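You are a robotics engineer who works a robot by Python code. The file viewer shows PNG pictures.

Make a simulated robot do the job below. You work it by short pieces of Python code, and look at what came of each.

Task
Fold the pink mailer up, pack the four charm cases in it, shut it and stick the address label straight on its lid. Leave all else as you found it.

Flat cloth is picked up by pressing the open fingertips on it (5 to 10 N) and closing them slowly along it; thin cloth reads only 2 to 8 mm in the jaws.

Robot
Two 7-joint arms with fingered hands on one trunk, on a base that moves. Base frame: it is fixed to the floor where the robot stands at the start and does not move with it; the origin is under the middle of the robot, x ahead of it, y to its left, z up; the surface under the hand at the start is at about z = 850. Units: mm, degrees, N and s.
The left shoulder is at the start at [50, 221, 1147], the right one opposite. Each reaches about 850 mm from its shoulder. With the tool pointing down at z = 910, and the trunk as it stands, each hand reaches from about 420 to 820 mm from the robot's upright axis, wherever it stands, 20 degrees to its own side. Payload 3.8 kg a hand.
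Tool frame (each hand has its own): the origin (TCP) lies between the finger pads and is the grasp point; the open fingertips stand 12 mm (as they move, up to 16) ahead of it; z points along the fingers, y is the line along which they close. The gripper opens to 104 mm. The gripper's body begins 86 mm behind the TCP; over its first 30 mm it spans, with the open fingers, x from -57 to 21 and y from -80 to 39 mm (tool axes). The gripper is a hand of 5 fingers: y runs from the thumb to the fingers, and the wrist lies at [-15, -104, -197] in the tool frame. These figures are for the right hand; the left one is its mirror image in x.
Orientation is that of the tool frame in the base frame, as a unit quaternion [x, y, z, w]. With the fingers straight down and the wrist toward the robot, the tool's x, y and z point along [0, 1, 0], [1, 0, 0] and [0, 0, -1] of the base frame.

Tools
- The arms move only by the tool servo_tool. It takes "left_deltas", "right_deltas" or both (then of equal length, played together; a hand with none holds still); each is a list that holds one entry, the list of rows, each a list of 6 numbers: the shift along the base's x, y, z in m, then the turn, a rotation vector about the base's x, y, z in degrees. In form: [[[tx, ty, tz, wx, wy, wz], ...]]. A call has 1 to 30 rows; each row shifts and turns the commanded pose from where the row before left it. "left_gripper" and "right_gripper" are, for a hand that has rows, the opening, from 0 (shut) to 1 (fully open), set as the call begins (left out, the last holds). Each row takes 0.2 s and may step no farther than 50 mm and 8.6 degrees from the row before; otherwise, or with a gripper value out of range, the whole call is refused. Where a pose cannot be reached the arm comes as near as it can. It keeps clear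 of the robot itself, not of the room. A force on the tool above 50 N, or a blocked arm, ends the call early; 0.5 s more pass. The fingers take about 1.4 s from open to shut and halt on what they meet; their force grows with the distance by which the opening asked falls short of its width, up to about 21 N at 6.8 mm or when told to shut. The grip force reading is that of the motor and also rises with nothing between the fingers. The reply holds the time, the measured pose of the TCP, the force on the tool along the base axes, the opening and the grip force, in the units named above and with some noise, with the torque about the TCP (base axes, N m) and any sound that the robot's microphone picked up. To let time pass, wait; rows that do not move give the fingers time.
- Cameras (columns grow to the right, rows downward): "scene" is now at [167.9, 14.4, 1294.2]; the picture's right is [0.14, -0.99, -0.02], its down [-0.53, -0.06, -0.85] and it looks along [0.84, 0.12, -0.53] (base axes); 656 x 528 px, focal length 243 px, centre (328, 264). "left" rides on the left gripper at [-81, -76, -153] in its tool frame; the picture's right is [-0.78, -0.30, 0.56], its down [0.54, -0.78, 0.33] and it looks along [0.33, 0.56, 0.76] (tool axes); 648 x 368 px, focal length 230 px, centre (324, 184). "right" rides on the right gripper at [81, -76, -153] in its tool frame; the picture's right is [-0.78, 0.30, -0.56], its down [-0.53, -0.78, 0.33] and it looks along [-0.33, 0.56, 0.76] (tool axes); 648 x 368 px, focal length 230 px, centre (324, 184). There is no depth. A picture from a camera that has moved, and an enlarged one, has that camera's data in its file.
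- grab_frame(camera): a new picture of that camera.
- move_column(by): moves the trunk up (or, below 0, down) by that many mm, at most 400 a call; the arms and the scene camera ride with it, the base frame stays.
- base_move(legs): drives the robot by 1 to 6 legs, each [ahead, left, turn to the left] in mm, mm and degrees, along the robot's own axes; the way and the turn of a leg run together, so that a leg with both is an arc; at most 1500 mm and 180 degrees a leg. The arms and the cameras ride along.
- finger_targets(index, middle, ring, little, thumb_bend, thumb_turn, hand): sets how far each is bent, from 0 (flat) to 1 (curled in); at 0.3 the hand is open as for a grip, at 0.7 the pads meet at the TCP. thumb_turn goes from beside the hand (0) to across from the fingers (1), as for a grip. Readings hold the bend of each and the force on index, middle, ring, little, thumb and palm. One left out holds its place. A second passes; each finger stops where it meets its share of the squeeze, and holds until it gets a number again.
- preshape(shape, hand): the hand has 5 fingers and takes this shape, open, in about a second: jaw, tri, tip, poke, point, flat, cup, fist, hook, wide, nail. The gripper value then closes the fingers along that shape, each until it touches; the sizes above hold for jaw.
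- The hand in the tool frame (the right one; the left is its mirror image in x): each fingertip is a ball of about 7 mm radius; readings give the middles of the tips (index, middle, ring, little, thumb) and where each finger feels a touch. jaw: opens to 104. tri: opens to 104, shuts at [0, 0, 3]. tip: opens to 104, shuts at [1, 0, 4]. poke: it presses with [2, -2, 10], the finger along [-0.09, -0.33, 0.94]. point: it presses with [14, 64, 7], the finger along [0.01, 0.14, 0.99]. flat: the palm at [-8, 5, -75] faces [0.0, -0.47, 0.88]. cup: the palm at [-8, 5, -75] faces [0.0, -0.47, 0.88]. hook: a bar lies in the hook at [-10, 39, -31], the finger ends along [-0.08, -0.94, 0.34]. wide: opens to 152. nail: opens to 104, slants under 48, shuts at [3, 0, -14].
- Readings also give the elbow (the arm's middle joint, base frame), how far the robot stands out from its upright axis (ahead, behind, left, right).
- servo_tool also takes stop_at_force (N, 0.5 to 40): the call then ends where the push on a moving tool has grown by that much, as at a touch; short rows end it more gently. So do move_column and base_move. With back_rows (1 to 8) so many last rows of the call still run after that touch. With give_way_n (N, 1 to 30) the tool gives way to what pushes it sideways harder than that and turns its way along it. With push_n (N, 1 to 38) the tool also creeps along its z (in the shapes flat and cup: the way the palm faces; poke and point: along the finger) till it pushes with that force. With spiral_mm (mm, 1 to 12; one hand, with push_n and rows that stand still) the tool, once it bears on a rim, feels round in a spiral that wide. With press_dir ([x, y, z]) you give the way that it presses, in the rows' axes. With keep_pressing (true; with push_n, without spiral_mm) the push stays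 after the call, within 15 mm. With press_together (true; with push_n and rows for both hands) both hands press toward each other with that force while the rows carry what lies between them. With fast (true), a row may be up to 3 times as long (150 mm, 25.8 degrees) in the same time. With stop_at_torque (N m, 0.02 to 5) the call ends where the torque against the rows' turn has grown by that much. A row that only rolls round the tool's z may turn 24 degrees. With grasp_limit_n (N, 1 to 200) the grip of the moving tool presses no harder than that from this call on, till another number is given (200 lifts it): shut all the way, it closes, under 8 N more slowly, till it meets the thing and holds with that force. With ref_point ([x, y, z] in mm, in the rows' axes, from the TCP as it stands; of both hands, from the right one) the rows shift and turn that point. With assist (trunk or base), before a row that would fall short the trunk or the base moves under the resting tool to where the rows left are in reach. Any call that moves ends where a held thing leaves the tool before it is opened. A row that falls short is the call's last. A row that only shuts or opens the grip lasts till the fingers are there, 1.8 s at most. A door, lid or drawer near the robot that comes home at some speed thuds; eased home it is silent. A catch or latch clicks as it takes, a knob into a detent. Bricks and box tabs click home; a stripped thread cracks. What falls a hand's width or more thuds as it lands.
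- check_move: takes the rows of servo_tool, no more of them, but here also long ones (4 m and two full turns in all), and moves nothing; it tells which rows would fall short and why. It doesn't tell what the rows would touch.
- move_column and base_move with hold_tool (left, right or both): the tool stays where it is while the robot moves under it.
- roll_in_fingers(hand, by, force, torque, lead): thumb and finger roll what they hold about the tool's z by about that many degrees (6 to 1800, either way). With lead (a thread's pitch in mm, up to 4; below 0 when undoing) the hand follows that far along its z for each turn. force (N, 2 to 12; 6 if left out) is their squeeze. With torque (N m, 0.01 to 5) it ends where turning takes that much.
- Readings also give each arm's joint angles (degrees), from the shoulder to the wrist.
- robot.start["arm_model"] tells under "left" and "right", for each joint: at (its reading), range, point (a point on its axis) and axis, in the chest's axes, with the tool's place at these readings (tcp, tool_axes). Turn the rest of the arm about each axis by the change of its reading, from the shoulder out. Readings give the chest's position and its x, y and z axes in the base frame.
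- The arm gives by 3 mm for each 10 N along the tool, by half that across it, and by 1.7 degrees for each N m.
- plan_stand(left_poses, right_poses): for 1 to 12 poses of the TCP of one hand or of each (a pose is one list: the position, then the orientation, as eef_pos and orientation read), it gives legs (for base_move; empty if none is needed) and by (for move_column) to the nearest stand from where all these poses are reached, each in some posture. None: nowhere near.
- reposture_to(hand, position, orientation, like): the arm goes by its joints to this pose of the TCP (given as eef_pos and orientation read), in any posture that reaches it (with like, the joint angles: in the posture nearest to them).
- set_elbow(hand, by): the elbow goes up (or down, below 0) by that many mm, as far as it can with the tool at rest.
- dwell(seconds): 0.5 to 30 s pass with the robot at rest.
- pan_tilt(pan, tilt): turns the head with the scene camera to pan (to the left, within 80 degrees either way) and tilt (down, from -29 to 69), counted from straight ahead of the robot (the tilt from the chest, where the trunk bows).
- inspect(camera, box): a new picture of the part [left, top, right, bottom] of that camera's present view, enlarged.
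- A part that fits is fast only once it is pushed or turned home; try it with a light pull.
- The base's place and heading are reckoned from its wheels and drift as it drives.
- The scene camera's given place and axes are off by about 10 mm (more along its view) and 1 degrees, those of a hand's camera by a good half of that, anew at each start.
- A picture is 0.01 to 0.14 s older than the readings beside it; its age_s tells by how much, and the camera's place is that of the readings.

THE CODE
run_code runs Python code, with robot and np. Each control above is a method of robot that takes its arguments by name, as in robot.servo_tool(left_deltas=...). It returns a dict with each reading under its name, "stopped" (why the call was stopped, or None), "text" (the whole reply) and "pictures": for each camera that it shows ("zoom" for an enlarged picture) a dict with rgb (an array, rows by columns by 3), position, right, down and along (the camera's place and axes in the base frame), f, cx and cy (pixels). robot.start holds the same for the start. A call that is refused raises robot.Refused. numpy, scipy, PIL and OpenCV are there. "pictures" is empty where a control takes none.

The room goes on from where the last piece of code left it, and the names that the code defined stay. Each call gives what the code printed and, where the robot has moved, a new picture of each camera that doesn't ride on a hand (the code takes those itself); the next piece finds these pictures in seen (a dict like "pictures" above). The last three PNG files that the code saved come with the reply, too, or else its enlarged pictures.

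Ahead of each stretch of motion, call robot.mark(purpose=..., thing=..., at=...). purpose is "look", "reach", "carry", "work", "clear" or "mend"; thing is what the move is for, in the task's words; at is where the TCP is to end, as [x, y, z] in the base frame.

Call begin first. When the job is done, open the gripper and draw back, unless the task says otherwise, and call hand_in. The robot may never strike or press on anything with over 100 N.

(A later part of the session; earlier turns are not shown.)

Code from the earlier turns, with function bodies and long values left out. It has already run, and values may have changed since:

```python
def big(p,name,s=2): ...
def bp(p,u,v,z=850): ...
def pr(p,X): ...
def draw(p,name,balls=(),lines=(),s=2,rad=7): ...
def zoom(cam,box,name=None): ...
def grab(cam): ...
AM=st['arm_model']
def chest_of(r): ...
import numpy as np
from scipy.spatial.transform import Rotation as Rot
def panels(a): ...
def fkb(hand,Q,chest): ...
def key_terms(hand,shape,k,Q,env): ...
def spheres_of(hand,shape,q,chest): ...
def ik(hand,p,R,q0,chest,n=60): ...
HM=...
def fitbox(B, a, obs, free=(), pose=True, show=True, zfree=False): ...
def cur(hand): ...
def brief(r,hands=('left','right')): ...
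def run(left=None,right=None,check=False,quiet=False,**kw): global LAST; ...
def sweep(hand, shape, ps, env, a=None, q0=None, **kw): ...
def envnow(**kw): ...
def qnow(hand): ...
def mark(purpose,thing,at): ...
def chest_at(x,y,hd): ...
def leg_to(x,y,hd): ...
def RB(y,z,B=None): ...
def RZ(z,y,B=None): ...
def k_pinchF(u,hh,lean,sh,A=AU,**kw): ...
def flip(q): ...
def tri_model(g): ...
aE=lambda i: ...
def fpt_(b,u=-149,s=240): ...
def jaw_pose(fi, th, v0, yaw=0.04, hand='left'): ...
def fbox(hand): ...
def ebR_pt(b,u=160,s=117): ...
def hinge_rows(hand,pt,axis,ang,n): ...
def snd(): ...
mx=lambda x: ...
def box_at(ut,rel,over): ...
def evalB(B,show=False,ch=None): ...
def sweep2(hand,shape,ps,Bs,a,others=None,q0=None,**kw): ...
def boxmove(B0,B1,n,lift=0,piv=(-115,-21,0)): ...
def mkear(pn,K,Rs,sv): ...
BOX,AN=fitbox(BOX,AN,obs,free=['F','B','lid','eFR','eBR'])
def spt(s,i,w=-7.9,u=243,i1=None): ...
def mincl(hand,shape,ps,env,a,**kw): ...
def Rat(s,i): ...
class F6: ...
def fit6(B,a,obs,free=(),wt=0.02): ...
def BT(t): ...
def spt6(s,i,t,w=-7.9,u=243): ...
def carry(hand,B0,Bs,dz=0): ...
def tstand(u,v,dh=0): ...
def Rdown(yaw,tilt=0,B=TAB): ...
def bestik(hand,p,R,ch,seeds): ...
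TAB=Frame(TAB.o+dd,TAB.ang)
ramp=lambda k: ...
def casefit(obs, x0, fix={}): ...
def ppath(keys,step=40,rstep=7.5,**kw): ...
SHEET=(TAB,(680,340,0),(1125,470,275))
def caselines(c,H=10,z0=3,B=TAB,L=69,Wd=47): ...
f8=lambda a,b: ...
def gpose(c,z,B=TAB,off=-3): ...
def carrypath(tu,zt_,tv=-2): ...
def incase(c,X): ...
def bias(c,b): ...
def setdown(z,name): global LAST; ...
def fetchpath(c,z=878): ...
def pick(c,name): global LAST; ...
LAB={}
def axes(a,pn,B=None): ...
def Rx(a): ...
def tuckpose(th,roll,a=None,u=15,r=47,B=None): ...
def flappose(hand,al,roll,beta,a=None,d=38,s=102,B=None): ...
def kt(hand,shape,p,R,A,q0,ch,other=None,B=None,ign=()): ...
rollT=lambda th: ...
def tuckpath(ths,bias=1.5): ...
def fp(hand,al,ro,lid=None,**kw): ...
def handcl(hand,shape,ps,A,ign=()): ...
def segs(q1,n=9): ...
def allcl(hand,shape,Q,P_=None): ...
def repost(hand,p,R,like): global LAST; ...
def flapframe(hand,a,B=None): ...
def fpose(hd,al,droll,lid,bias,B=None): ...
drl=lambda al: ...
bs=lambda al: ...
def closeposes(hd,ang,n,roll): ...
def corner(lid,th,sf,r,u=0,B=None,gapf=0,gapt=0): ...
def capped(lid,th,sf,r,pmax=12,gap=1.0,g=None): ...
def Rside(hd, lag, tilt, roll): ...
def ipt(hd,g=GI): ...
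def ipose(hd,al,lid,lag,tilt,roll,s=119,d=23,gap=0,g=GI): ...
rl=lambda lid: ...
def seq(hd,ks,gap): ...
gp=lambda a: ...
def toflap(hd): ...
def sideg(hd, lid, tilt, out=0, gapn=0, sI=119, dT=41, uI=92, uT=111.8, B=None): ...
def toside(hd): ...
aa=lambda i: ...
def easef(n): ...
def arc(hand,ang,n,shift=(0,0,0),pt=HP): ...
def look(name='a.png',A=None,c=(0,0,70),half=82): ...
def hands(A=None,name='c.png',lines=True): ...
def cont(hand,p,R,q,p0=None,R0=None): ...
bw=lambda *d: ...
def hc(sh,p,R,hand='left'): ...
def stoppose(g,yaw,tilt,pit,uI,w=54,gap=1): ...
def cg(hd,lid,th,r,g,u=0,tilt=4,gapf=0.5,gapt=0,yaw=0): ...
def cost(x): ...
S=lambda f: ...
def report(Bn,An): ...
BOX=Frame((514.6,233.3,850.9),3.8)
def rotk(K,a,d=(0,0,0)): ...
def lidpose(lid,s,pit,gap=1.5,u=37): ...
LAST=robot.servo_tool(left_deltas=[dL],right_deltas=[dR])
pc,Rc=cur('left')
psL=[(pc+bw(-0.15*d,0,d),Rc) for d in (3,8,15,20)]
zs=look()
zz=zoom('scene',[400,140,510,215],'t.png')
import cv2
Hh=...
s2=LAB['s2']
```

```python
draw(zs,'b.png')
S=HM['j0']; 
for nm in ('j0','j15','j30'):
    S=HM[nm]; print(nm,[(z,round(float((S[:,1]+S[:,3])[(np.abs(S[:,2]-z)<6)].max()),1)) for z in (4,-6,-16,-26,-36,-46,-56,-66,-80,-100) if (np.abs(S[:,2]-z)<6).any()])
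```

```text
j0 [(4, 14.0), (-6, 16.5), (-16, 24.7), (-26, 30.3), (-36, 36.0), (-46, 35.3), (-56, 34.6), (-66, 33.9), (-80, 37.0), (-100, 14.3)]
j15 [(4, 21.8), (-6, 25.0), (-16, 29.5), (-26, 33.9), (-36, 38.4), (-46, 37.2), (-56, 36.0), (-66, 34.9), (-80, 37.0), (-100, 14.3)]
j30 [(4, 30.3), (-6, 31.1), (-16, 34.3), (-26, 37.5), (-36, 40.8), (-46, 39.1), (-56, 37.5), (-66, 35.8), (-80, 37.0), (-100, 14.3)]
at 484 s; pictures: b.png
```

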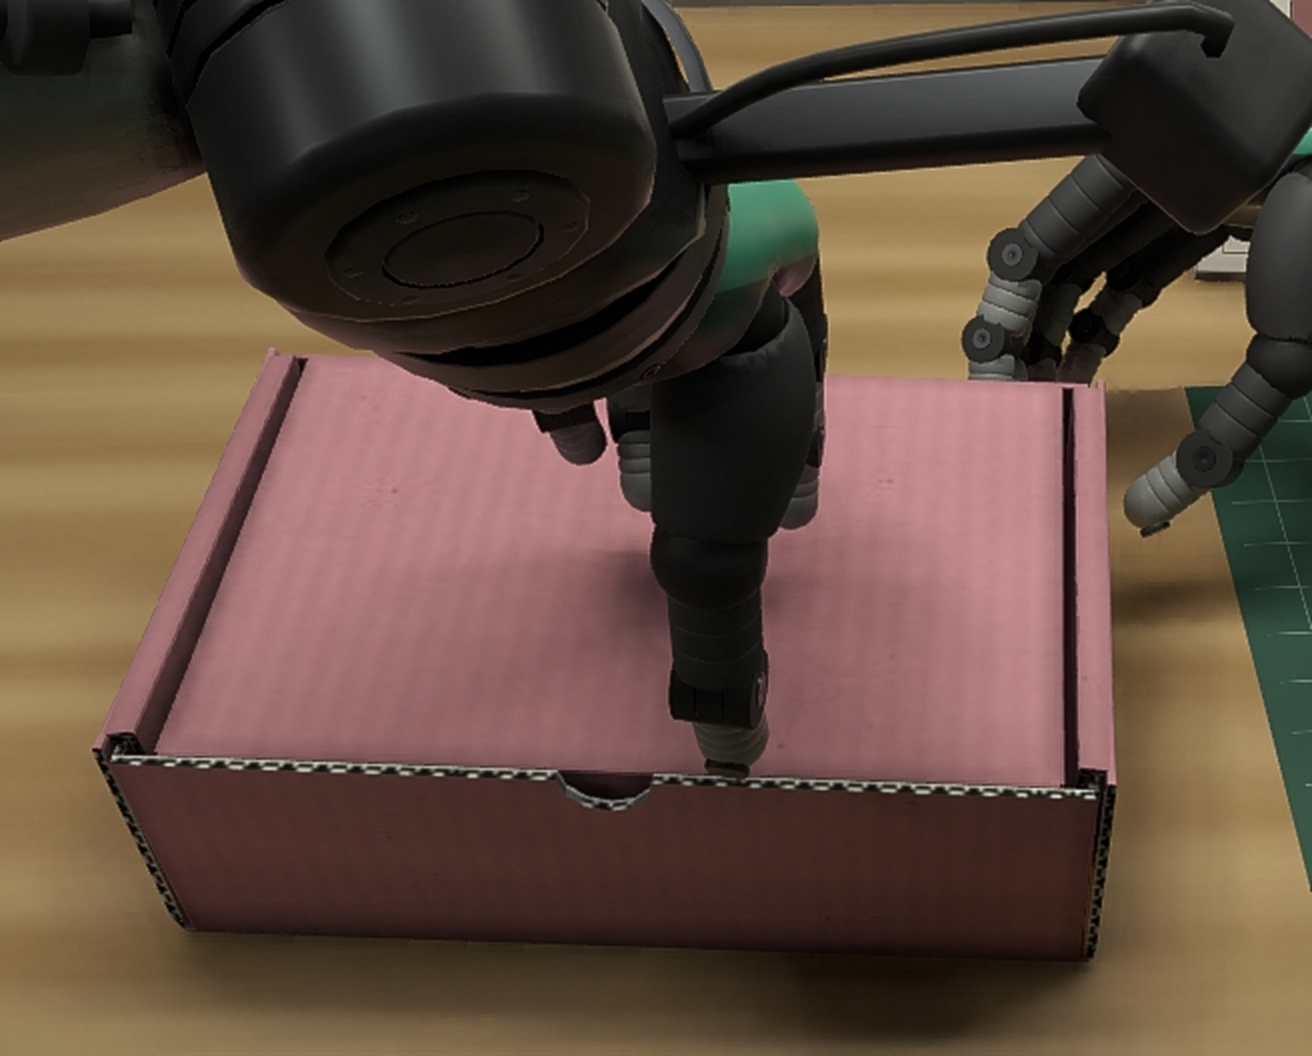

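```python
AN.update(lid=92.5,tuck=91)
obs=[(zs,113,759,'F',-112.5,-143,0),(zs,1094,795,'F',112.5,-143,0),(zs,183,927,'sL',-116,-75.5,0),(zs,1090,959,'sR',116,-75.5,0),(zs,96,749,'sL',-185,-75.5,0),(zs,1112,785,'sR',185,-75.5,0),(zs,273,351,'sL',-185,75.5,0),(zs,1102,383,'sR',185,75.5,0),(zs,1063,389,'lid',104.5,142,0),(zs,306,360,'lid',-104.5,142,0)]
BOX,_=fitbox(BOX,AN,obs); print(TAB.l(BOX.o),BOX.ang-TAB.ang)
DISP=(TAB,(1158,420,0),(1280,540,72)); RWALL=(TAB,(1362,-900,-900),(1500,900,1500)); TRAY=(TAB,(840,55,0),(1120,300,16))
def Rlab(az,pit,B):  # palm up: thumb on top; az: pointing to the left; pit: finger tips down
    M=Rot.from_euler('z',az,degrees=True).as_matrix()@Rot.from_euler('x',-pit,degrees=True).as_matrix(); return RB(M@[0,0,-1],M@[0,1,0],B)
seeds=[[50,35,-40,70,a,b,c] for a,b,c in ((110,-60,60),(110,-60,-120),(30,-40,150),(30,-40,-150),(-70,40,60),(-70,40,-120),(-70,-40,-60),(0,40,-150),(0,40,150),(90,40,0),(-120,-30,0))]
def allik(hand,p,R,c,shape='j0',obst=()):
    out=[]
    for s_ in seeds:
        q,e=ik(hand,p,R,np.array(s_,float),c)
        if e<0.5 and not any(np.abs(q-x[0]).max()<25 for x in out):
            clr=key_terms(hand,shape,dict(P=panels(AN)),q[None],dict(chest=c,box=BOX,table=TAB,obst=list(obst)))[2]
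            out.append((q,' '.join('%s:%.0f'%x for x in sorted(clr.items(),key=lambda x:x[1])[:3])))
    return out
for st in ((900,-330,3),(950,-360,0),(820,-320,-15)):
    c=chest_at(*tstand(*st))
    for az in (0,20):
        print('pick',st,az)
        for q,t in allik('right',TAB.w((1220,401,73)),Rlab(az,0,TAB),c,obst=[SHEET,DISP,RWALL,TRAY])[:4]: print('    ',np.round(q).astype(int).tolist(),t)
```

```text
box [507.3 233.  850.9] 0.49 {} res [0.7 0.7 1.3 1.  1.1 0.8 0.6 1.2 1.9 3.1]
[510.  146.6   0.9] -5.610207200616338
pick (900, -330, 3) 0
     [37, 9, 9, 86, 11, -64, 172] o1:8 table:36 o2:36
     [53, 52, -46, 86, 35, -47, -144] o2:-14 o1:8 table:36
     [53, 52, -46, 86, -145, 47, 36] o2:-14 o1:8 table:36
pick (900, -330, 3) 20
     [41, 42, -17, 79, 58, -51, 165] o2:-16 o1:6 table:36
     [50, 54, -39, 79, -111, 41, -8] o2:-23 o1:6 table:36
pick (950, -360, 0) 0
     [64, 39, -56, 75, 32, -47, -141] o2:-24 o1:8 table:36
     [65, 40, -58, 75, -147, 47, 40] o2:-26 o1:8 table:36
pick (950, -360, 0) 20
     [51, 30, -24, 70, 50, -51, 166] o2:-16 o1:6 table:36
     [63, 42, -51, 70, -116, 40, -3] o2:-39 o1:6 table:36
pick (820, -320, -15) 0
     [56, 11, -16, 60, 27, -52, 171] o1:8 table:36 o2:36
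     [76, 32, -71, 60, 56, -35, -162] o1:8 table:36 o2:36
     [71, 30, -61, 60, -128, 38, 14] o1:8 table:36 o2:36
pick (820, -320, -15) 20
     [71, 26, -48, 44, 82, -45, 141] o2:-16 o1:6 table:36
     [74, 28, -57, 44, -90, 42, -38] o2:-16 o1:6 table:36
     [95, 30, -112, 44, -33, 27, -52] o2:-16 o1:6 table:36
     [79, -14, 71, 44, 164, 66, -76] o2:-16 o1:6 table:36
at 484 s; pictures: none, as the robot has not moved
```

```python
RG=np.array(AM['right']['range'])
def family(hand,p,R,c,q0,n=14,step=9):
    # self-motion of the arm from q0, both ways
    q0,e=ik(hand,p,R,np.array(q0,float),c)
    if e>0.5: return []
    out=[q0]
    for sg in (1,-1):
        q=q0.copy(); prev=None
        for i in range(n):
            pp,RR,Pj,Ax=fkb(hand,q[None],c); J=np.r_[np.cross(Ax[0],pp[0]-Pj[0]).T/300,Ax[0].T]; nv=np.linalg.svd(J)[2][-1]
            nv=nv*(sg*np.sign(nv[2]) if prev is None else np.sign(nv@prev)); prev=nv
            q,e=ik(hand,p,R,q+nv*step*1.6,c,n=10)
            if e>0.5: break
            out.append(q) if sg>0 else out.insert(0,q)
    return out
def margin(q): return min((q-RG[:,0]).min(),(RG[:,1]-q)[[0,1,2,4,5,6]].min())
def show(tag,p,R,c,q0,obst,k=4):
    F=family('right',p,R,c,q0); G=[]
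    for q in F:
        clr=key_terms('right','j0',dict(P={}),q[None],dict(chest=c,box=BOX,table=TAB,obst=obst))[2]; G.append((q,margin(q),clr.get('o1',99),clr['chest']))
    G=[g for g in G if g[1]>6]
    print(tag,len(G),[(np.round(g[0]).astype(int).tolist(),'w%.0f c%.0f'%g[2:]) for g in G[::max(1,len(G)//2)][:3]])
pP=TAB.w((1220,401,73))
for st in ((780,-310,-20),(820,-320,-15),(860,-330,-10),(860,-330,3),(820,-320,-30),(900,-340,-25)):
    c=chest_at(*tstand(*st))
    for az in (-15,0): show(('pick',st,az),pP,Rlab(az,0,TAB),c,[76,32,-71,60,56,-35,-162],[SHEET,RWALL])
for st in ((558,-400,3),(500,-450,0),(620,-420,15),(700,-400,25),(780,-310,25),(420,-450,0)):
    c=chest_at(*tstand(*st))
    for az in (-15,0): show(('lay',st,az),BOX.w((19,-50,98)),Rlab(az,15,BOX),c,[40,40,-50,110,30,-40,-130],[SHEET,RWALL])
```

```text
('pick', (780, -310, -20), -15) 17 [([107, 13, -141, 51, 74, -17, -113], 'w82 c185'), ([91, 22, -101, 51, 54, -31, -129], 'w82 c207'), ([63, 10, -31, 51, 17, -48, -164], 'w82 c167')]
('pick', (780, -310, -20), 0) 0 []
('pick', (820, -320, -15), -15) 18 [([110, 18, -140, 60, 59, -23, -97], 'w82 c194'), ([82, 28, -82, 60, 38, -42, -128], 'w82 c219')]
('pick', (820, -320, -15), 0) 12 [([110, 23, -140, 60, 91, -8, -141], 'w36 c207'), ([95, 32, -108, 60, 72, -21, -149], 'w36 c228')]
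('pick', (860, -330, -10), -15) 20 [([112, 22, -140, 67, 52, -28, -89], 'w82 c201'), ([75, 31, -71, 67, 29, -49, -126], 'w56 c223')]
('pick', (860, -330, -10), 0) 13 [([112, 28, -139, 67, 59, -13, -108], 'w36 c217'), ([91, 38, -99, 67, 55, -28, -137], 'w26 c242'), ([60, 30, -44, 68, 38, -46, -164], 'w36 c212')]
('pick', (860, -330, 3), -15) 20 [([116, 47, -138, 83, 39, -36, -85], 'w44 c259'), ([62, 52, -58, 83, 26, -54, -122], 'w26 c268')]
('pick', (860, -330, 3), 0) 15 [([117, 54, -138, 83, 42, -20, -102], 'w19 c275'), ([79, 62, -84, 83, 46, -34, -133], 'w-2 c290'), ([40, 42, -20, 83, 34, -52, -164], 'w36 c237')]
('pick', (820, -320, -30), -15) 0 []
('pick', (820, -320, -30), 0) 0 []
('pick', (900, -340, -25), -15) 19 [([99, -12, -141, 30, 91, -24, -123], 'w82 c140'), ([88, -5, -96, 30, 51, -35, -131], 'w82 c148'), ([70, -17, -19, 30, -7, -42, -159], 'w82 c127')]
('pick', (900, -340, -25), 0) 12 [([101, -5, -139, 36, 122, -14, -165], 'w36 c152'), ([95, 0, -117, 36, 93, -20, -158], 'w36 c160')]
('lay', (558, -400, 3), -15) 14 [([140, -10, -131, 103, 92, -61, -52], 'w621 c57'), ([121, 2, -117, 103, 75, -81, -54], 'w564 c132')]
('lay', (558, -400, 3), 0) 17 [([143, -5, -133, 113, 81, -52, -56], 'w591 c60'), ([114, 13, -111, 113, 61, -81, -66], 'w509 c137'), ([25, -16, -41, 113, -31, -107, -145], 'w637 c-7')]
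('lay', (500, -450, 0), -15) 17 [([137, -4, -135, 101, 87, -57, -59], 'w630 c80'), ([113, 13, -112, 101, 64, -83, -66], 'w553 c171'), ([34, -15, -36, 101, -29, -107, -136], 'w682 c35')]
('lay', (500, -450, 0), 0) 29 [([139, 3, -137, 110, 76, -49, -65], 'w594 c94'), ([70, 22, -71, 110, 29, -100, -103], 'w506 c173'), ([27, -16, -31, 110, -26, -101, -154], 'w683 c7')]
('lay', (620, -420, 15), -15) 13 [([137, -7, -135, 98, 96, -64, -51], 'w608 c73'), ([125, 3, -123, 98, 82, -79, -52], 'w571 c127'), ([95, 13, -94, 98, 53, -105, -62], 'w531 c183')]
('lay', (620, -420, 15), 0) 14 [([140, -2, -136, 108, 85, -57, -55], 'w579 c76'), ([119, 14, -117, 108, 67, -80, -61], 'w518 c159')]
('lay', (700, -400, 25), -15) 13 [([135, -9, -136, 91, 101, -69, -49], 'w595 c77'), ([125, -1, -125, 91, 88, -81, -48], 'w572 c118'), ([98, 10, -97, 91, 59, -106, -55], 'w538 c177')]
('lay', (700, -400, 25), 0) 14 [([139, -4, -136, 103, 92, -61, -52], 'w570 c74'), ([120, 10, -118, 103, 73, -82, -55], 'w527 c153')]
('lay', (780, -310, 25), -15) 0 []
('lay', (780, -310, 25), 0) 10 [([132, -17, -124, 91, 95, -74, -50], 'w550 c72'), ([118, -10, -113, 91, 80, -88, -50], 'w535 c115')]
('lay', (420, -450, 0), -15) 22 [([139, 10, -139, 112, 77, -56, -59], 'w639 c117'), ([92, 32, -91, 112, 46, -95, -80], 'w540 c187')]
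('lay', (420, -450, 0), 0) 29 [([140, 19, -141, 119, 66, -49, -68], 'w593 c144'), ([62, 35, -61, 119, 29, -98, -110], 'w524 c175'), ([25, -8, -22, 119, -19, -102, -161], 'w723 c14')]
at 484 s; pictures: none, as the robot has not moved
```

```python
ch=chest_of(LAST); STP=tstand(860,-335,-10); cP=chest_at(*STP); AZ=-8
def tohere(p,R,c): M=ch[1]@c[1].T; return ch[0]+M@(p-c[0]),M@R
Rp=Rlab(AZ,0,TAB); pPre=pP-Rp[:,2]*125+[0,0,30]
pH,RH=tohere(pPre,Rp,cP); print('pre here',TAB.l(pH))
qH,e=ik('right',pH,RH,np.array([70,35,-65,90,25,-60,-120.]),ch); print(qH,e)
pc,Rc=cur('right'); k1=(pc+bw(22,6,45),Rc); q1,e=ik('right',*k1,qnow('right'),ch); print(q1)
def fk1(hand,q,c=None): p,R,_,_=fkb(hand,np.array([q],float),c or ch); return p[0],R[0]
for f in np.linspace(0,1,7):
    p,R=fk1('right',q1+(qH-q1)*f); print(round(f,2),TAB.l(p),TAB.R.T@R[:,2],TAB.R.T@R[:,1])
print(np.degrees((Rot.from_matrix(RH@Rc.T)).magnitude()))
```

```text
pre here [750.5 274.3 103. ]
[  52.7   49.3  -48.9  105.4   26.8  -61.  -132. ] 4.211457813257376e-13
[ 70.4  29.6 -44.3  51.5 107.2 -76.9 -22. ]
0.0 [650.5 223.5  88.4] [-0.5 -0.4 -0.7] [-0.7  0.7  0.1]
0.17 [683.3 228.   41.3] [-0.2 -0.2 -1. ] [-0.9  0.5  0.1]
0.33 [720.5 241.1  15. ] [ 0.1  0.2 -1. ] [-1.   0.2 -0. ]
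0.5 [752.4 258.6  11.9] [ 0.3  0.5 -0.8] [-1.  -0.  -0.3]
0.67 [770.3 274.2  29.9] [ 0.3  0.8 -0.5] [-0.8 -0.2 -0.6]
0.83 [769.7 281.2  62.9] [ 0.2  1.  -0.2] [-0.4 -0.2 -0.9]
1.0 [750.5 274.3 103. ] [-0.1  1.   0. ] [ 0. -0. -1.]
177.89257757759447
at 484 s; pictures: none, as the robot has not moved
```

```python
PT=[(650.5,223.5,88),(680,216,102),(712,212,104),(738,218,100),(754,234,99),(757,255,101),(750.5,274.3,103)]
keysR=[(pc,Rc)]+[(TAB.w(P_),fk1('right',q1+(qH-q1)*f)[1]) for P_,f in zip(PT,np.linspace(0,1,7))]
psR=ppath(keysR,step=30,rstep=8.2); print(len(psR))
pl0,Rl0=cur('left'); RLp=Rot.from_rotvec(np.radians(-12)*np.array([0,0,1.])).as_matrix()@Rl0
keysL=[(pl0,Rl0),(pl0+bw(-25,-2,30),Rl0),(BOX.w((-160,-50,150)),RLp)]
psL=ppath(keysL,step=25); print(len(psL))
qsL=sweep('left','j60',psL,envnow(obst=[SHEET]),AN)
qs=sweep2('right','j40',psR,[BOX],AN,others=[spheres_of('left','j60',q,ch) for q in qsL],obst=[SHEET,TRAY]); print(np.round(qs[::3]).astype(int))
run(psL,psR,check=True)
def ride2(qq,s_,obst):
    x0,y0,h0=LAST['robot x, y, heading']
    for hand,(q,shape) in qq.items():
        worst={}
        for f in np.linspace(0,1,11):
            c_=chest_at(x0+(s_[0]-x0)*f,y0+(s_[1]-y0)*f,h0+(s_[2]-h0)*f)
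            _,_,clr,tp=key_terms(hand,shape,dict(P=panels(AN)),np.array([q],float),dict(chest=c_,box=BOX,table=TAB,obst=obst))
            for k,v in clr.items(): worst[k]=min(worst.get(k,1e9),round(float(v)))
        print(hand,sorted(worst.items(),key=lambda x:x[1])[:5],'tip end',TAB.l(tp[0]))
ride2({'left':(qsL[-1],'j60'),'right':(qs[-1],'j40')},STP,[SHEET,RWALL,DISP,TRAY]); print(leg_to(*STP))
```

```text
26
10
left sweep 10 [('-ikerr', (-0.0, 9)), ('lid', (28.9, 0)), ('F', (29.8, 0)), ('tuck', (35.9, 0)), ('tL', (63.3, 6)), ('iL', (63.3, 6))] q end [63, 53, -39, 114, 63, -84, 27]
right 26 [('-ikerr', (-0.0, 25)), ('sR', (11.5, 0)), ('B', (14.0, 0)), ('eBR', (14.5, 0)), ('lid', (15.5, 0))] [54, 50, -51, 105, 27, -61, -131]
[[  70   29  -50   51  111  -72  -25]
 [  73   33  -48   58  105  -76  -27]
 [  72   38  -48   71   94  -77  -36]
 [  70   42  -47   82   83  -78  -48]
 [  68   45  -46   91   73  -78  -63]
 [  64   47  -46   98   62  -77  -79]
 [  61   48  -48  102   51  -74  -95]
 [  58   49  -49  105   40  -68 -112]
 [  55   50  -51  106   29  -62 -128]]
rows 26 max step {'left': (np.float64(26.9), np.float64(1.7)), 'right': (np.float64(26.6), np.float64(8.1))}
['every row is in reach']
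left [('sL', 65), ('tL', 65), ('iL', 65), ('o0', 65), ('B', 66)] tip end [796.3 242.4 143.5]
right [('o1', -9), ('o0', 45), ('o3', 45), ('table', 61), ('sR', 70)] tip end [1209.5  283.7   75.2]
[82.96140698004521, -298.3753940950467, -13.3]
at 484 s; pictures: scene
```

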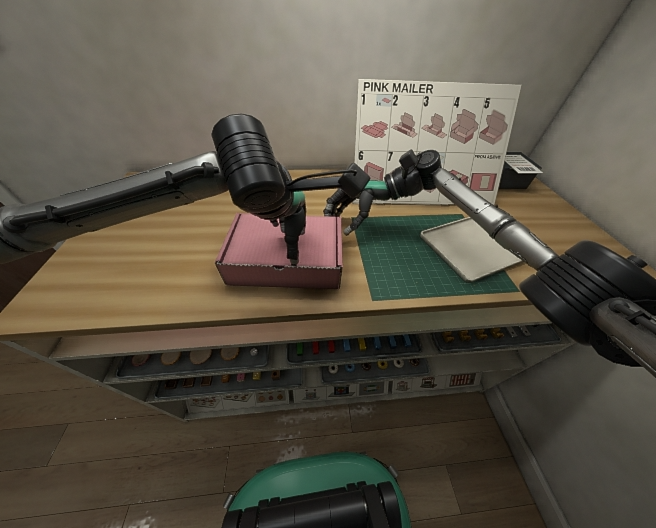

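```python
zw=zoom('scene',[440,260,656,434],'s.png'); zw2=zoom('scene',[460,380,644,528],'t.png')
```

```text
at 484 s; pictures: s.png, t.png
```

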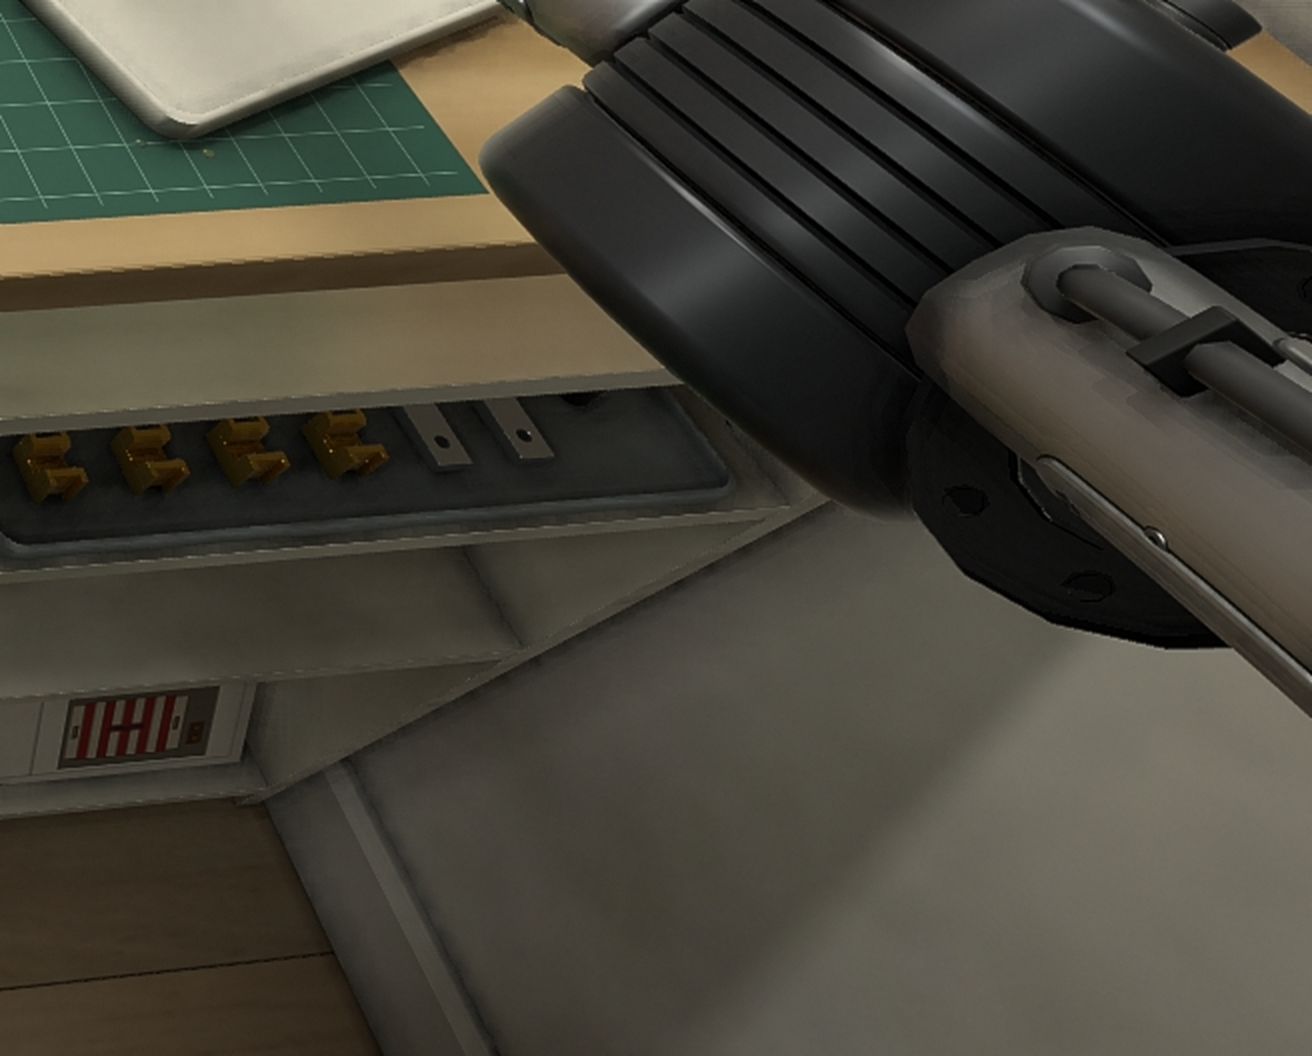

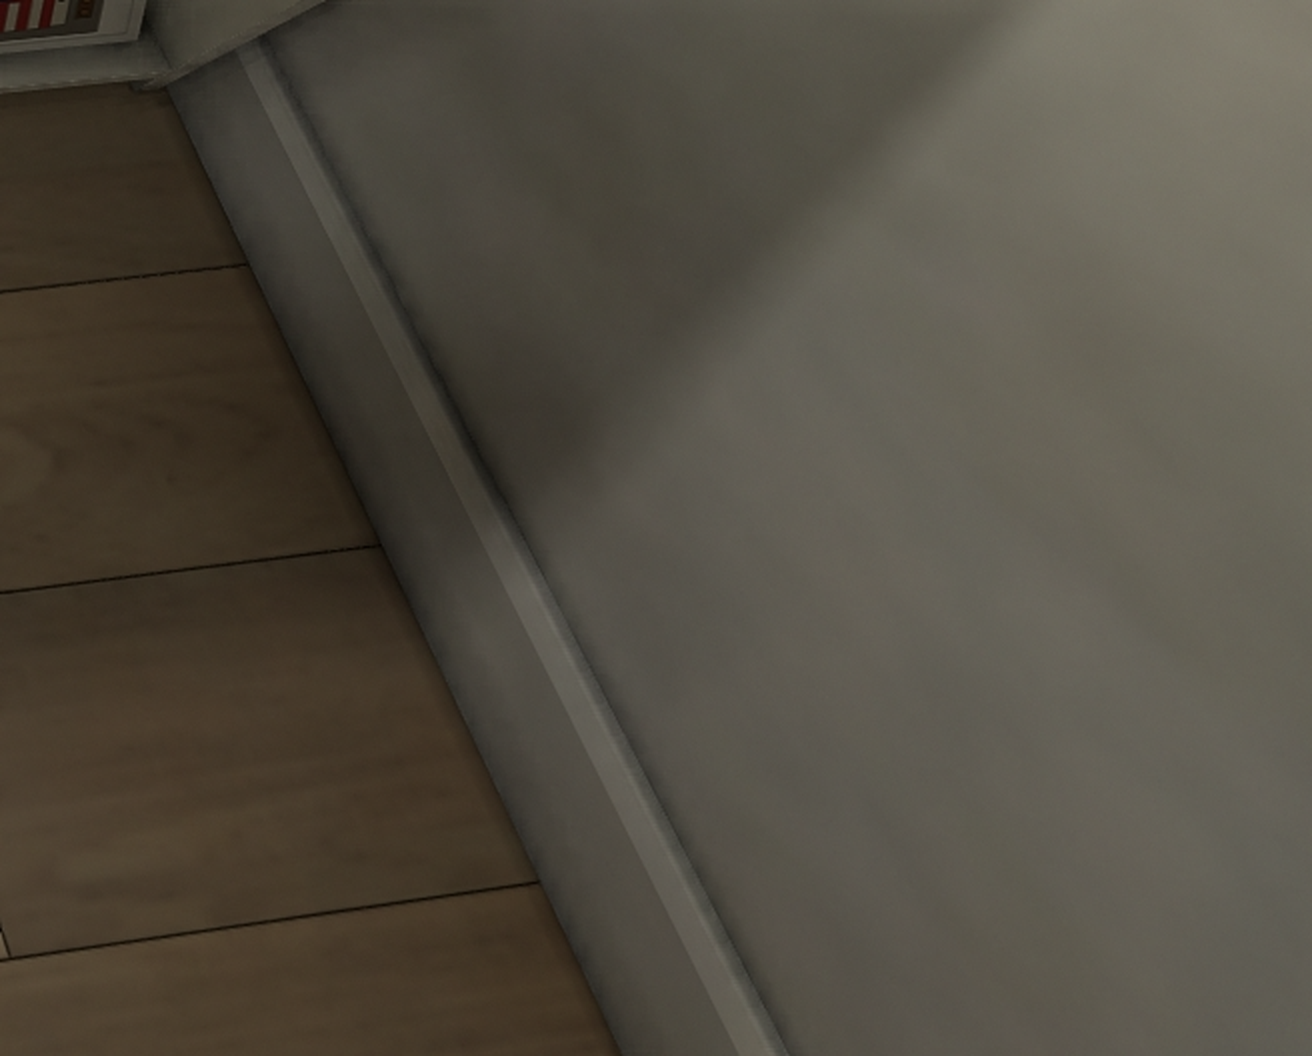

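```python
print([TAB.l(bp(zw2,x/2,y/2,0)) for x,y in ((168,88),(383,546),(620,1054),(150,92))], TAB.l(bp(zw,1250/2,25/2,850)))
for st in ((790,-320,-10),(780,-320,-5),(760,-315,-8),(800,-325,-15)):
  for AZ in (-8,-14):
    STP=tstand(*st); cP=chest_at(*STP); Rp=Rlab(AZ,0,TAB); pPre=pP-Rp[:,2]*125+[0,0,30]; pH,RH=tohere(pPre,Rp,cP)
    qH,e=ik('right',pH,RH,np.array([54,50,-51,105,27,-61,-131.]),ch); qG,e=ik('right',pP,Rp,qH,cP)
    out=[]
    for q in (qH,qG):
        clr=key_terms('right','j35',dict(P={}),q[None],dict(chest=cP,box=BOX,table=TAB,obst=[SHEET,RWALL]))[2]; out.append((np.round(q).astype(int).tolist(),'sheet %.0f wall %.0f'%(clr['o0'],clr['o1'])))
    print(st,AZ,out,'e%.0f'%e,TAB.l(pH))
```

```text
[array([1374.1,   22.8, -850. ]), array([1376.4, -221. , -850. ]), array([1377.5, -423.3, -850. ]), array([1360.4,   21.3, -850. ])] [1360.8   93.2    0. ]
(790, -320, -10) -8 [([43, 54, -36, 104, 34, -56, -143], 'sheet 67 wall 49'), ([65, 37, -53, 65, 40, -43, -154], 'sheet 29 wall 60')] e0 [822.1 275.9 103. ]
(790, -320, -10) -14 [([46, 51, -39, 105, 26, -62, -134], 'sheet 56 wall 59'), ([64, 34, -51, 66, 30, -47, -145], 'sheet 20 wall 79')] e0 [809.  275.3 103. ]
(780, -320, -5) -8 [([33, 63, -27, 108, 36, -53, -140], 'sheet 67 wall 46'), ([59, 44, -46, 71, 39, -44, -154], 'sheet 29 wall 60')] e0 [889.9 251.7 103. ]
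(780, -320, -5) -14 [([36, 58, -30, 109, 27, -61, -132], 'sheet 56 wall 59'), ([58, 41, -43, 71, 30, -49, -146], 'sheet 20 wall 79')] e0 [876.9 252.3 103. ]
(760, -315, -8) -8 [([37, 60, -29, 104, 38, -52, -145], 'sheet 67 wall 68'), ([64, 43, -53, 66, 44, -41, -157], 'sheet 29 wall 60')] e0 [875.9 267.2 103. ]
(760, -315, -8) -14 [([39, 56, -32, 106, 29, -59, -136], 'sheet 56 wall 78'), ([61, 38, -45, 67, 33, -46, -149], 'sheet 20 wall 79')] e0 [862.9 267.1 103. ]
(800, -325, -15) -8 [([52, 47, -45, 99, 32, -56, -143], 'sheet 67 wall 50'), ([72, 27, -61, 57, 42, -40, -154], 'sheet 29 wall 60')] e0 [751.1 297.9 103. ]
(800, -325, -15) -14 [([54, 43, -48, 100, 25, -62, -134], 'sheet 56 wall 60'), ([71, 24, -58, 56, 32, -44, -146], 'sheet 20 wall 79')] e0 [738.1 296.2 103. ]
at 484 s; pictures: none, as the robot has not moved
```

```python
RWALL=(TAB,(1380,-900,-900),(1500,900,1500))
AZ=-10; STP=tstand(780,-322,-11); cP=chest_at(*STP); Rp=Rlab(AZ,0,TAB); pPre=pP-Rp[:,2]*125+[0,0,30]; pH,RH=tohere(pPre,Rp,cP)
qH,e=ik('right',pH,RH,np.array([48,50,-43,105,27,-61,-135.]),ch); E_=TAB.l(pH); print(E_,qH)
PT=[(650.5,223.5,88),(684,216,102),(722,212,104),(758,218,100),(788,234,99),(806,256,101),E_]
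keysR=[(pc,Rc)]+[(TAB.w(P_),fk1('right',q1+(qH-q1)*f)[1]) for P_,f in zip(PT,np.linspace(0,1,7))]
psR=ppath(keysR,step=30,rstep=8.2)
qs=sweep2('right','j40',psR,[BOX],AN,others=[spheres_of('left','j60',q,ch) for q in qsL],obst=[SHEET,TRAY]); print(mincl('right','j40',psR[5:],envnow(obst=[SHEET,TRAY]),AN))
if len(psR)<=30:
    mark('reach','address label',TAB.w((1220,401,73)))
    run(psL,psR,right_gripper=0.36)
    ride2({'left':(qnow('left'),'j60'),'right':(qnow('right'),'j35')},STP,[SHEET,RWALL,DISP,TRAY]); print(leg_to(*STP))
    zs=look(); LAB['box1']=zs; big(zs,'b.png'); prr=grab('right'); big(prr,'r.png')
```

```text
[815.1 284.4 103. ] [  43.8   51.2  -35.6  102.6   31.4  -57.6 -142.8]
right 26 [('-ikerr', (-0.0, 25)), ('sR', (11.3, 0)), ('B', (14.0, 0)), ('eBR', (14.4, 0)), ('lid', (15.5, 0))] [48, 54, -41, 103, 33, -56, -139]
33.289457803490066
t 490.0 stopped None []
  left tip(box) [-146.   -12.8  144.9] F [0.2, -0.2, 0.9] ff [0.0, 0.0, 0.1, 0.1, 0.1, 0.1] w 63.5 q [83, 61, -64, 114, 72, -72, 32]
  right tip(box) [295.1 171.8  75.3] F [-0.6, -0.5, 0.9] ff [0.0, 0.0, 0.0, 0.0, 0.0, 0.1] w 36.1 q [73, 62, -74, 102, 37, -48, -125]
Traceback (most recent call last):
  File "code251", line 11, in <module>
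    run(psL,psR,right_gripper=0.36)
    ~~~^^^^^^^^^^^^^^^^^^^^^^^^^^^^
  File "code22", line 64, in run
    if not quiet: brief(LAST)
                  ~~~~~^^^^^^
  File "code22", line 45, in brief
    known=set(st.keys())
              ^^^^^^^
AttributeError: 'tuple' object has no attribute 'keys'
at 490 s; pictures: scene
```

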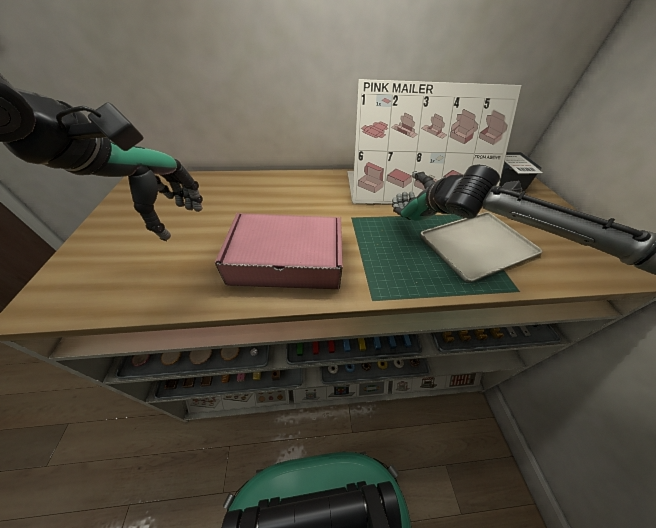

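```python
st=robot.start; brief(LAST); ch=chest_of(LAST)
ride2({'left':(qnow('left'),'j60'),'right':(qnow('right'),'j35')},STP,[SHEET,RWALL,DISP,TRAY]); print(leg_to(*STP), LAST['stands out'], TAB.l(LAST['right_elbow']))
zs=look(); LAB['box1']=zs; big(zs,'b.png'); prr=grab('right'); big(prr,'r.png')
```

```text
t 490.0 stopped None []
  left tip(box) [-146.   -12.8  144.9] F [0.2, -0.2, 0.9] ff [0.0, 0.0, 0.1, 0.1, 0.1, 0.1] w 63.5 q [83, 61, -64, 114, 72, -72, 32]
  right tip(box) [295.1 171.8  75.3] F [-0.6, -0.5, 0.9] ff [0.0, 0.0, 0.0, 0.0, 0.0, 0.1] w 36.1 q [73, 62, -74, 102, 37, -48, -125]
  extra: ["left joints allow a turn about the tool's z of: [180.0, -160.0]", "right joints allow a turn about the tool's z of: [50.0, -140.0]"]
left [('o0', 50), ('sL', 64), ('tL', 64), ('iL', 64), ('B', 65)] tip end [727.  257.1 142.1]
right [('o0', 38), ('o3', 45), ('o1', 53), ('table', 61), ('o2', 123)] tip end [1205.4  285.2   77.6]
[93.21089078571043, -216.84229707800395, -14.3] [684.0, 376.0, 539.0, 538.0] [1009.2 -175.4  234.8]
at 490 s; pictures: a.png, b.png, r.png
```

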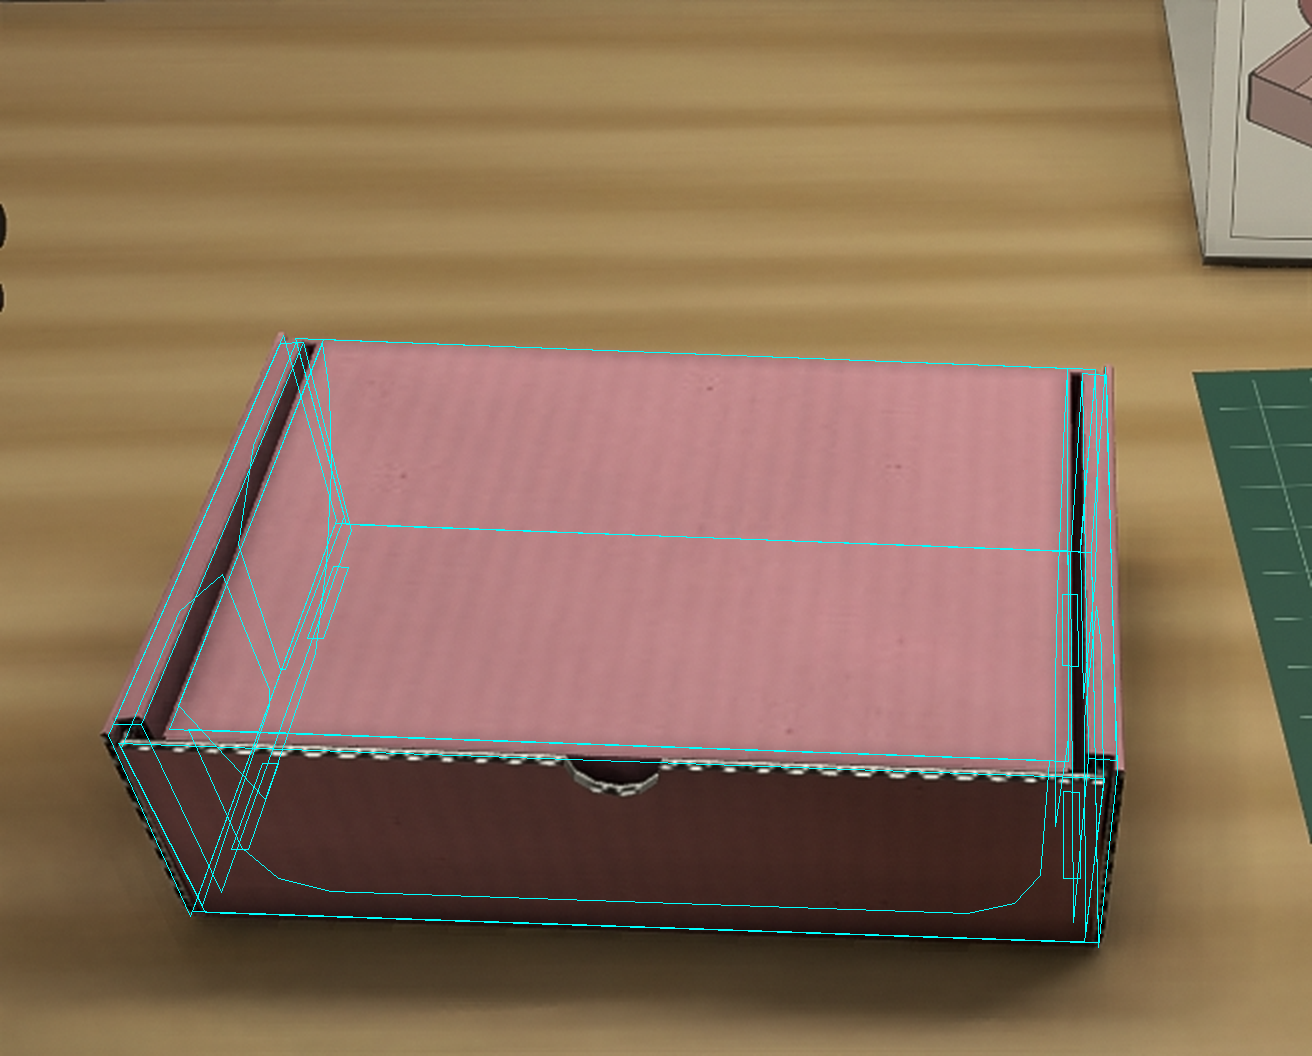

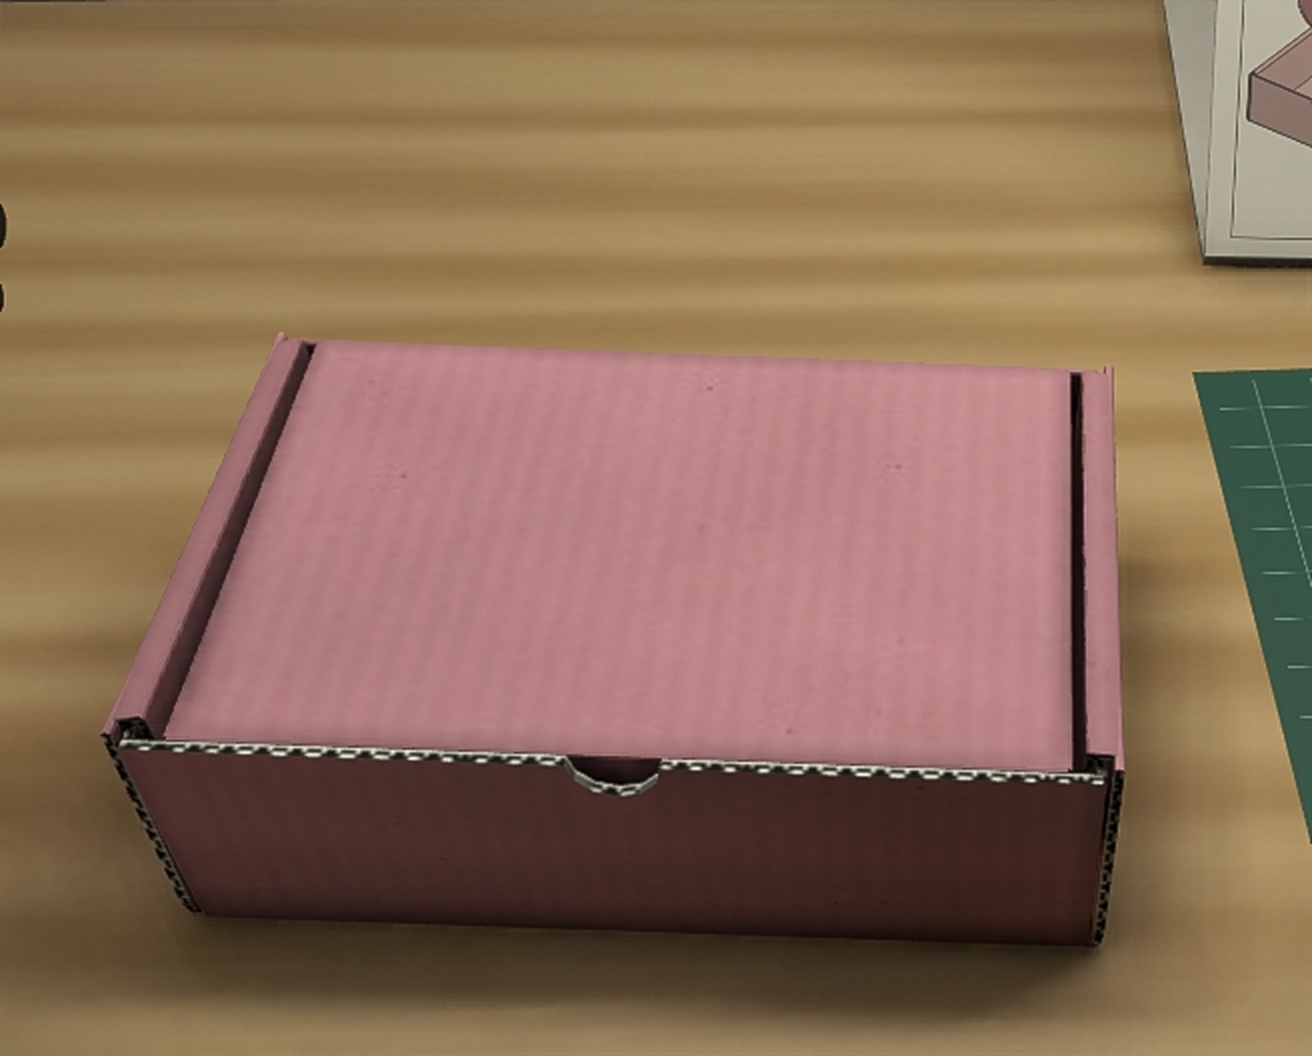

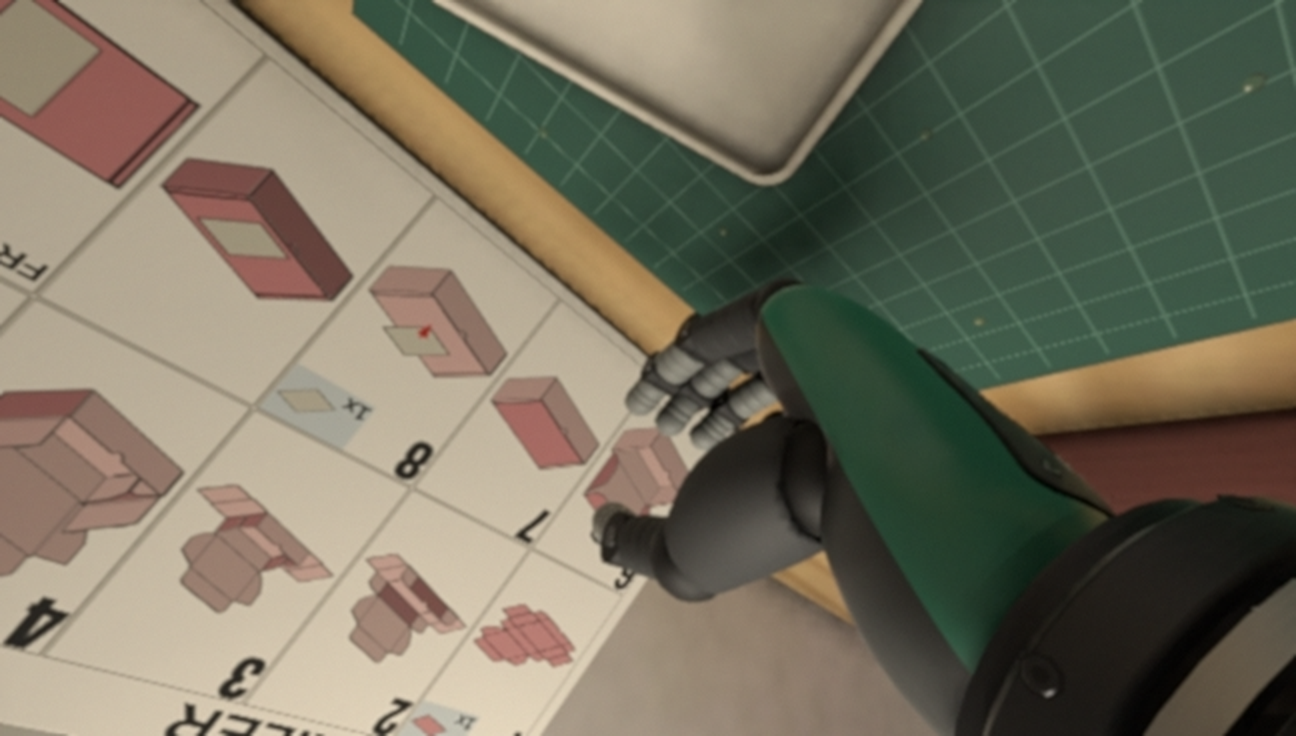

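```python
mark('reach','address label',pPre)
LAST=robot.base_move(legs=[leg_to(*STP)]); brief(LAST); ch=chest_of(LAST); print(LAST['robot x, y, heading'],STP,TAB.l(cur('right')[0]))
ps=grab('scene'); c=pr(ps,TAB.w((1220,440,72))); LAB['s3']=zoom('scene',[c[0]-55,c[1]-44,c[0]+55,c[1]+44]); 
LQ=lambda z=72.5:[TAB.w([(1181,395.5,z),(1259,395.5,z),(1262,512,z),(1184,512,z),(1181,395.5,z)])]
draw(LAB['s3'],'s.png',lines=LQ()); LAB['r3']=grab('right'); draw(LAB['r3'],'r.png',lines=LQ()); LAB['l3']=grab('left'); draw(LAB['l3'],'l.png',lines=LQ())
```

```text
t 491.9 stopped None []
  left tip(box) [206.1 130.1 144.9] F [-0.3, 0.9, 1.2] ff [0.0, 0.0, 0.0, 0.0, 0.0, 0.1] w 63.5 q [83, 61, -64, 114, 72, -72, 32]
  right tip(box) [678.  197.   76.6] F [-1.2, 1.0, -0.2] ff [0.0, 0.0, 0.0, 0.0, 0.0, 0.0] w 36.1 q [73, 62, -74, 102, 36, -48, -125]
[68.4, -82.4, -5.3] (np.float64(70.08858754556155), np.float64(-85.2632322247947), -4.9) [1197.5  273.9  103.5]
at 492 s; pictures: scene, s.png, r.png, l.png
```

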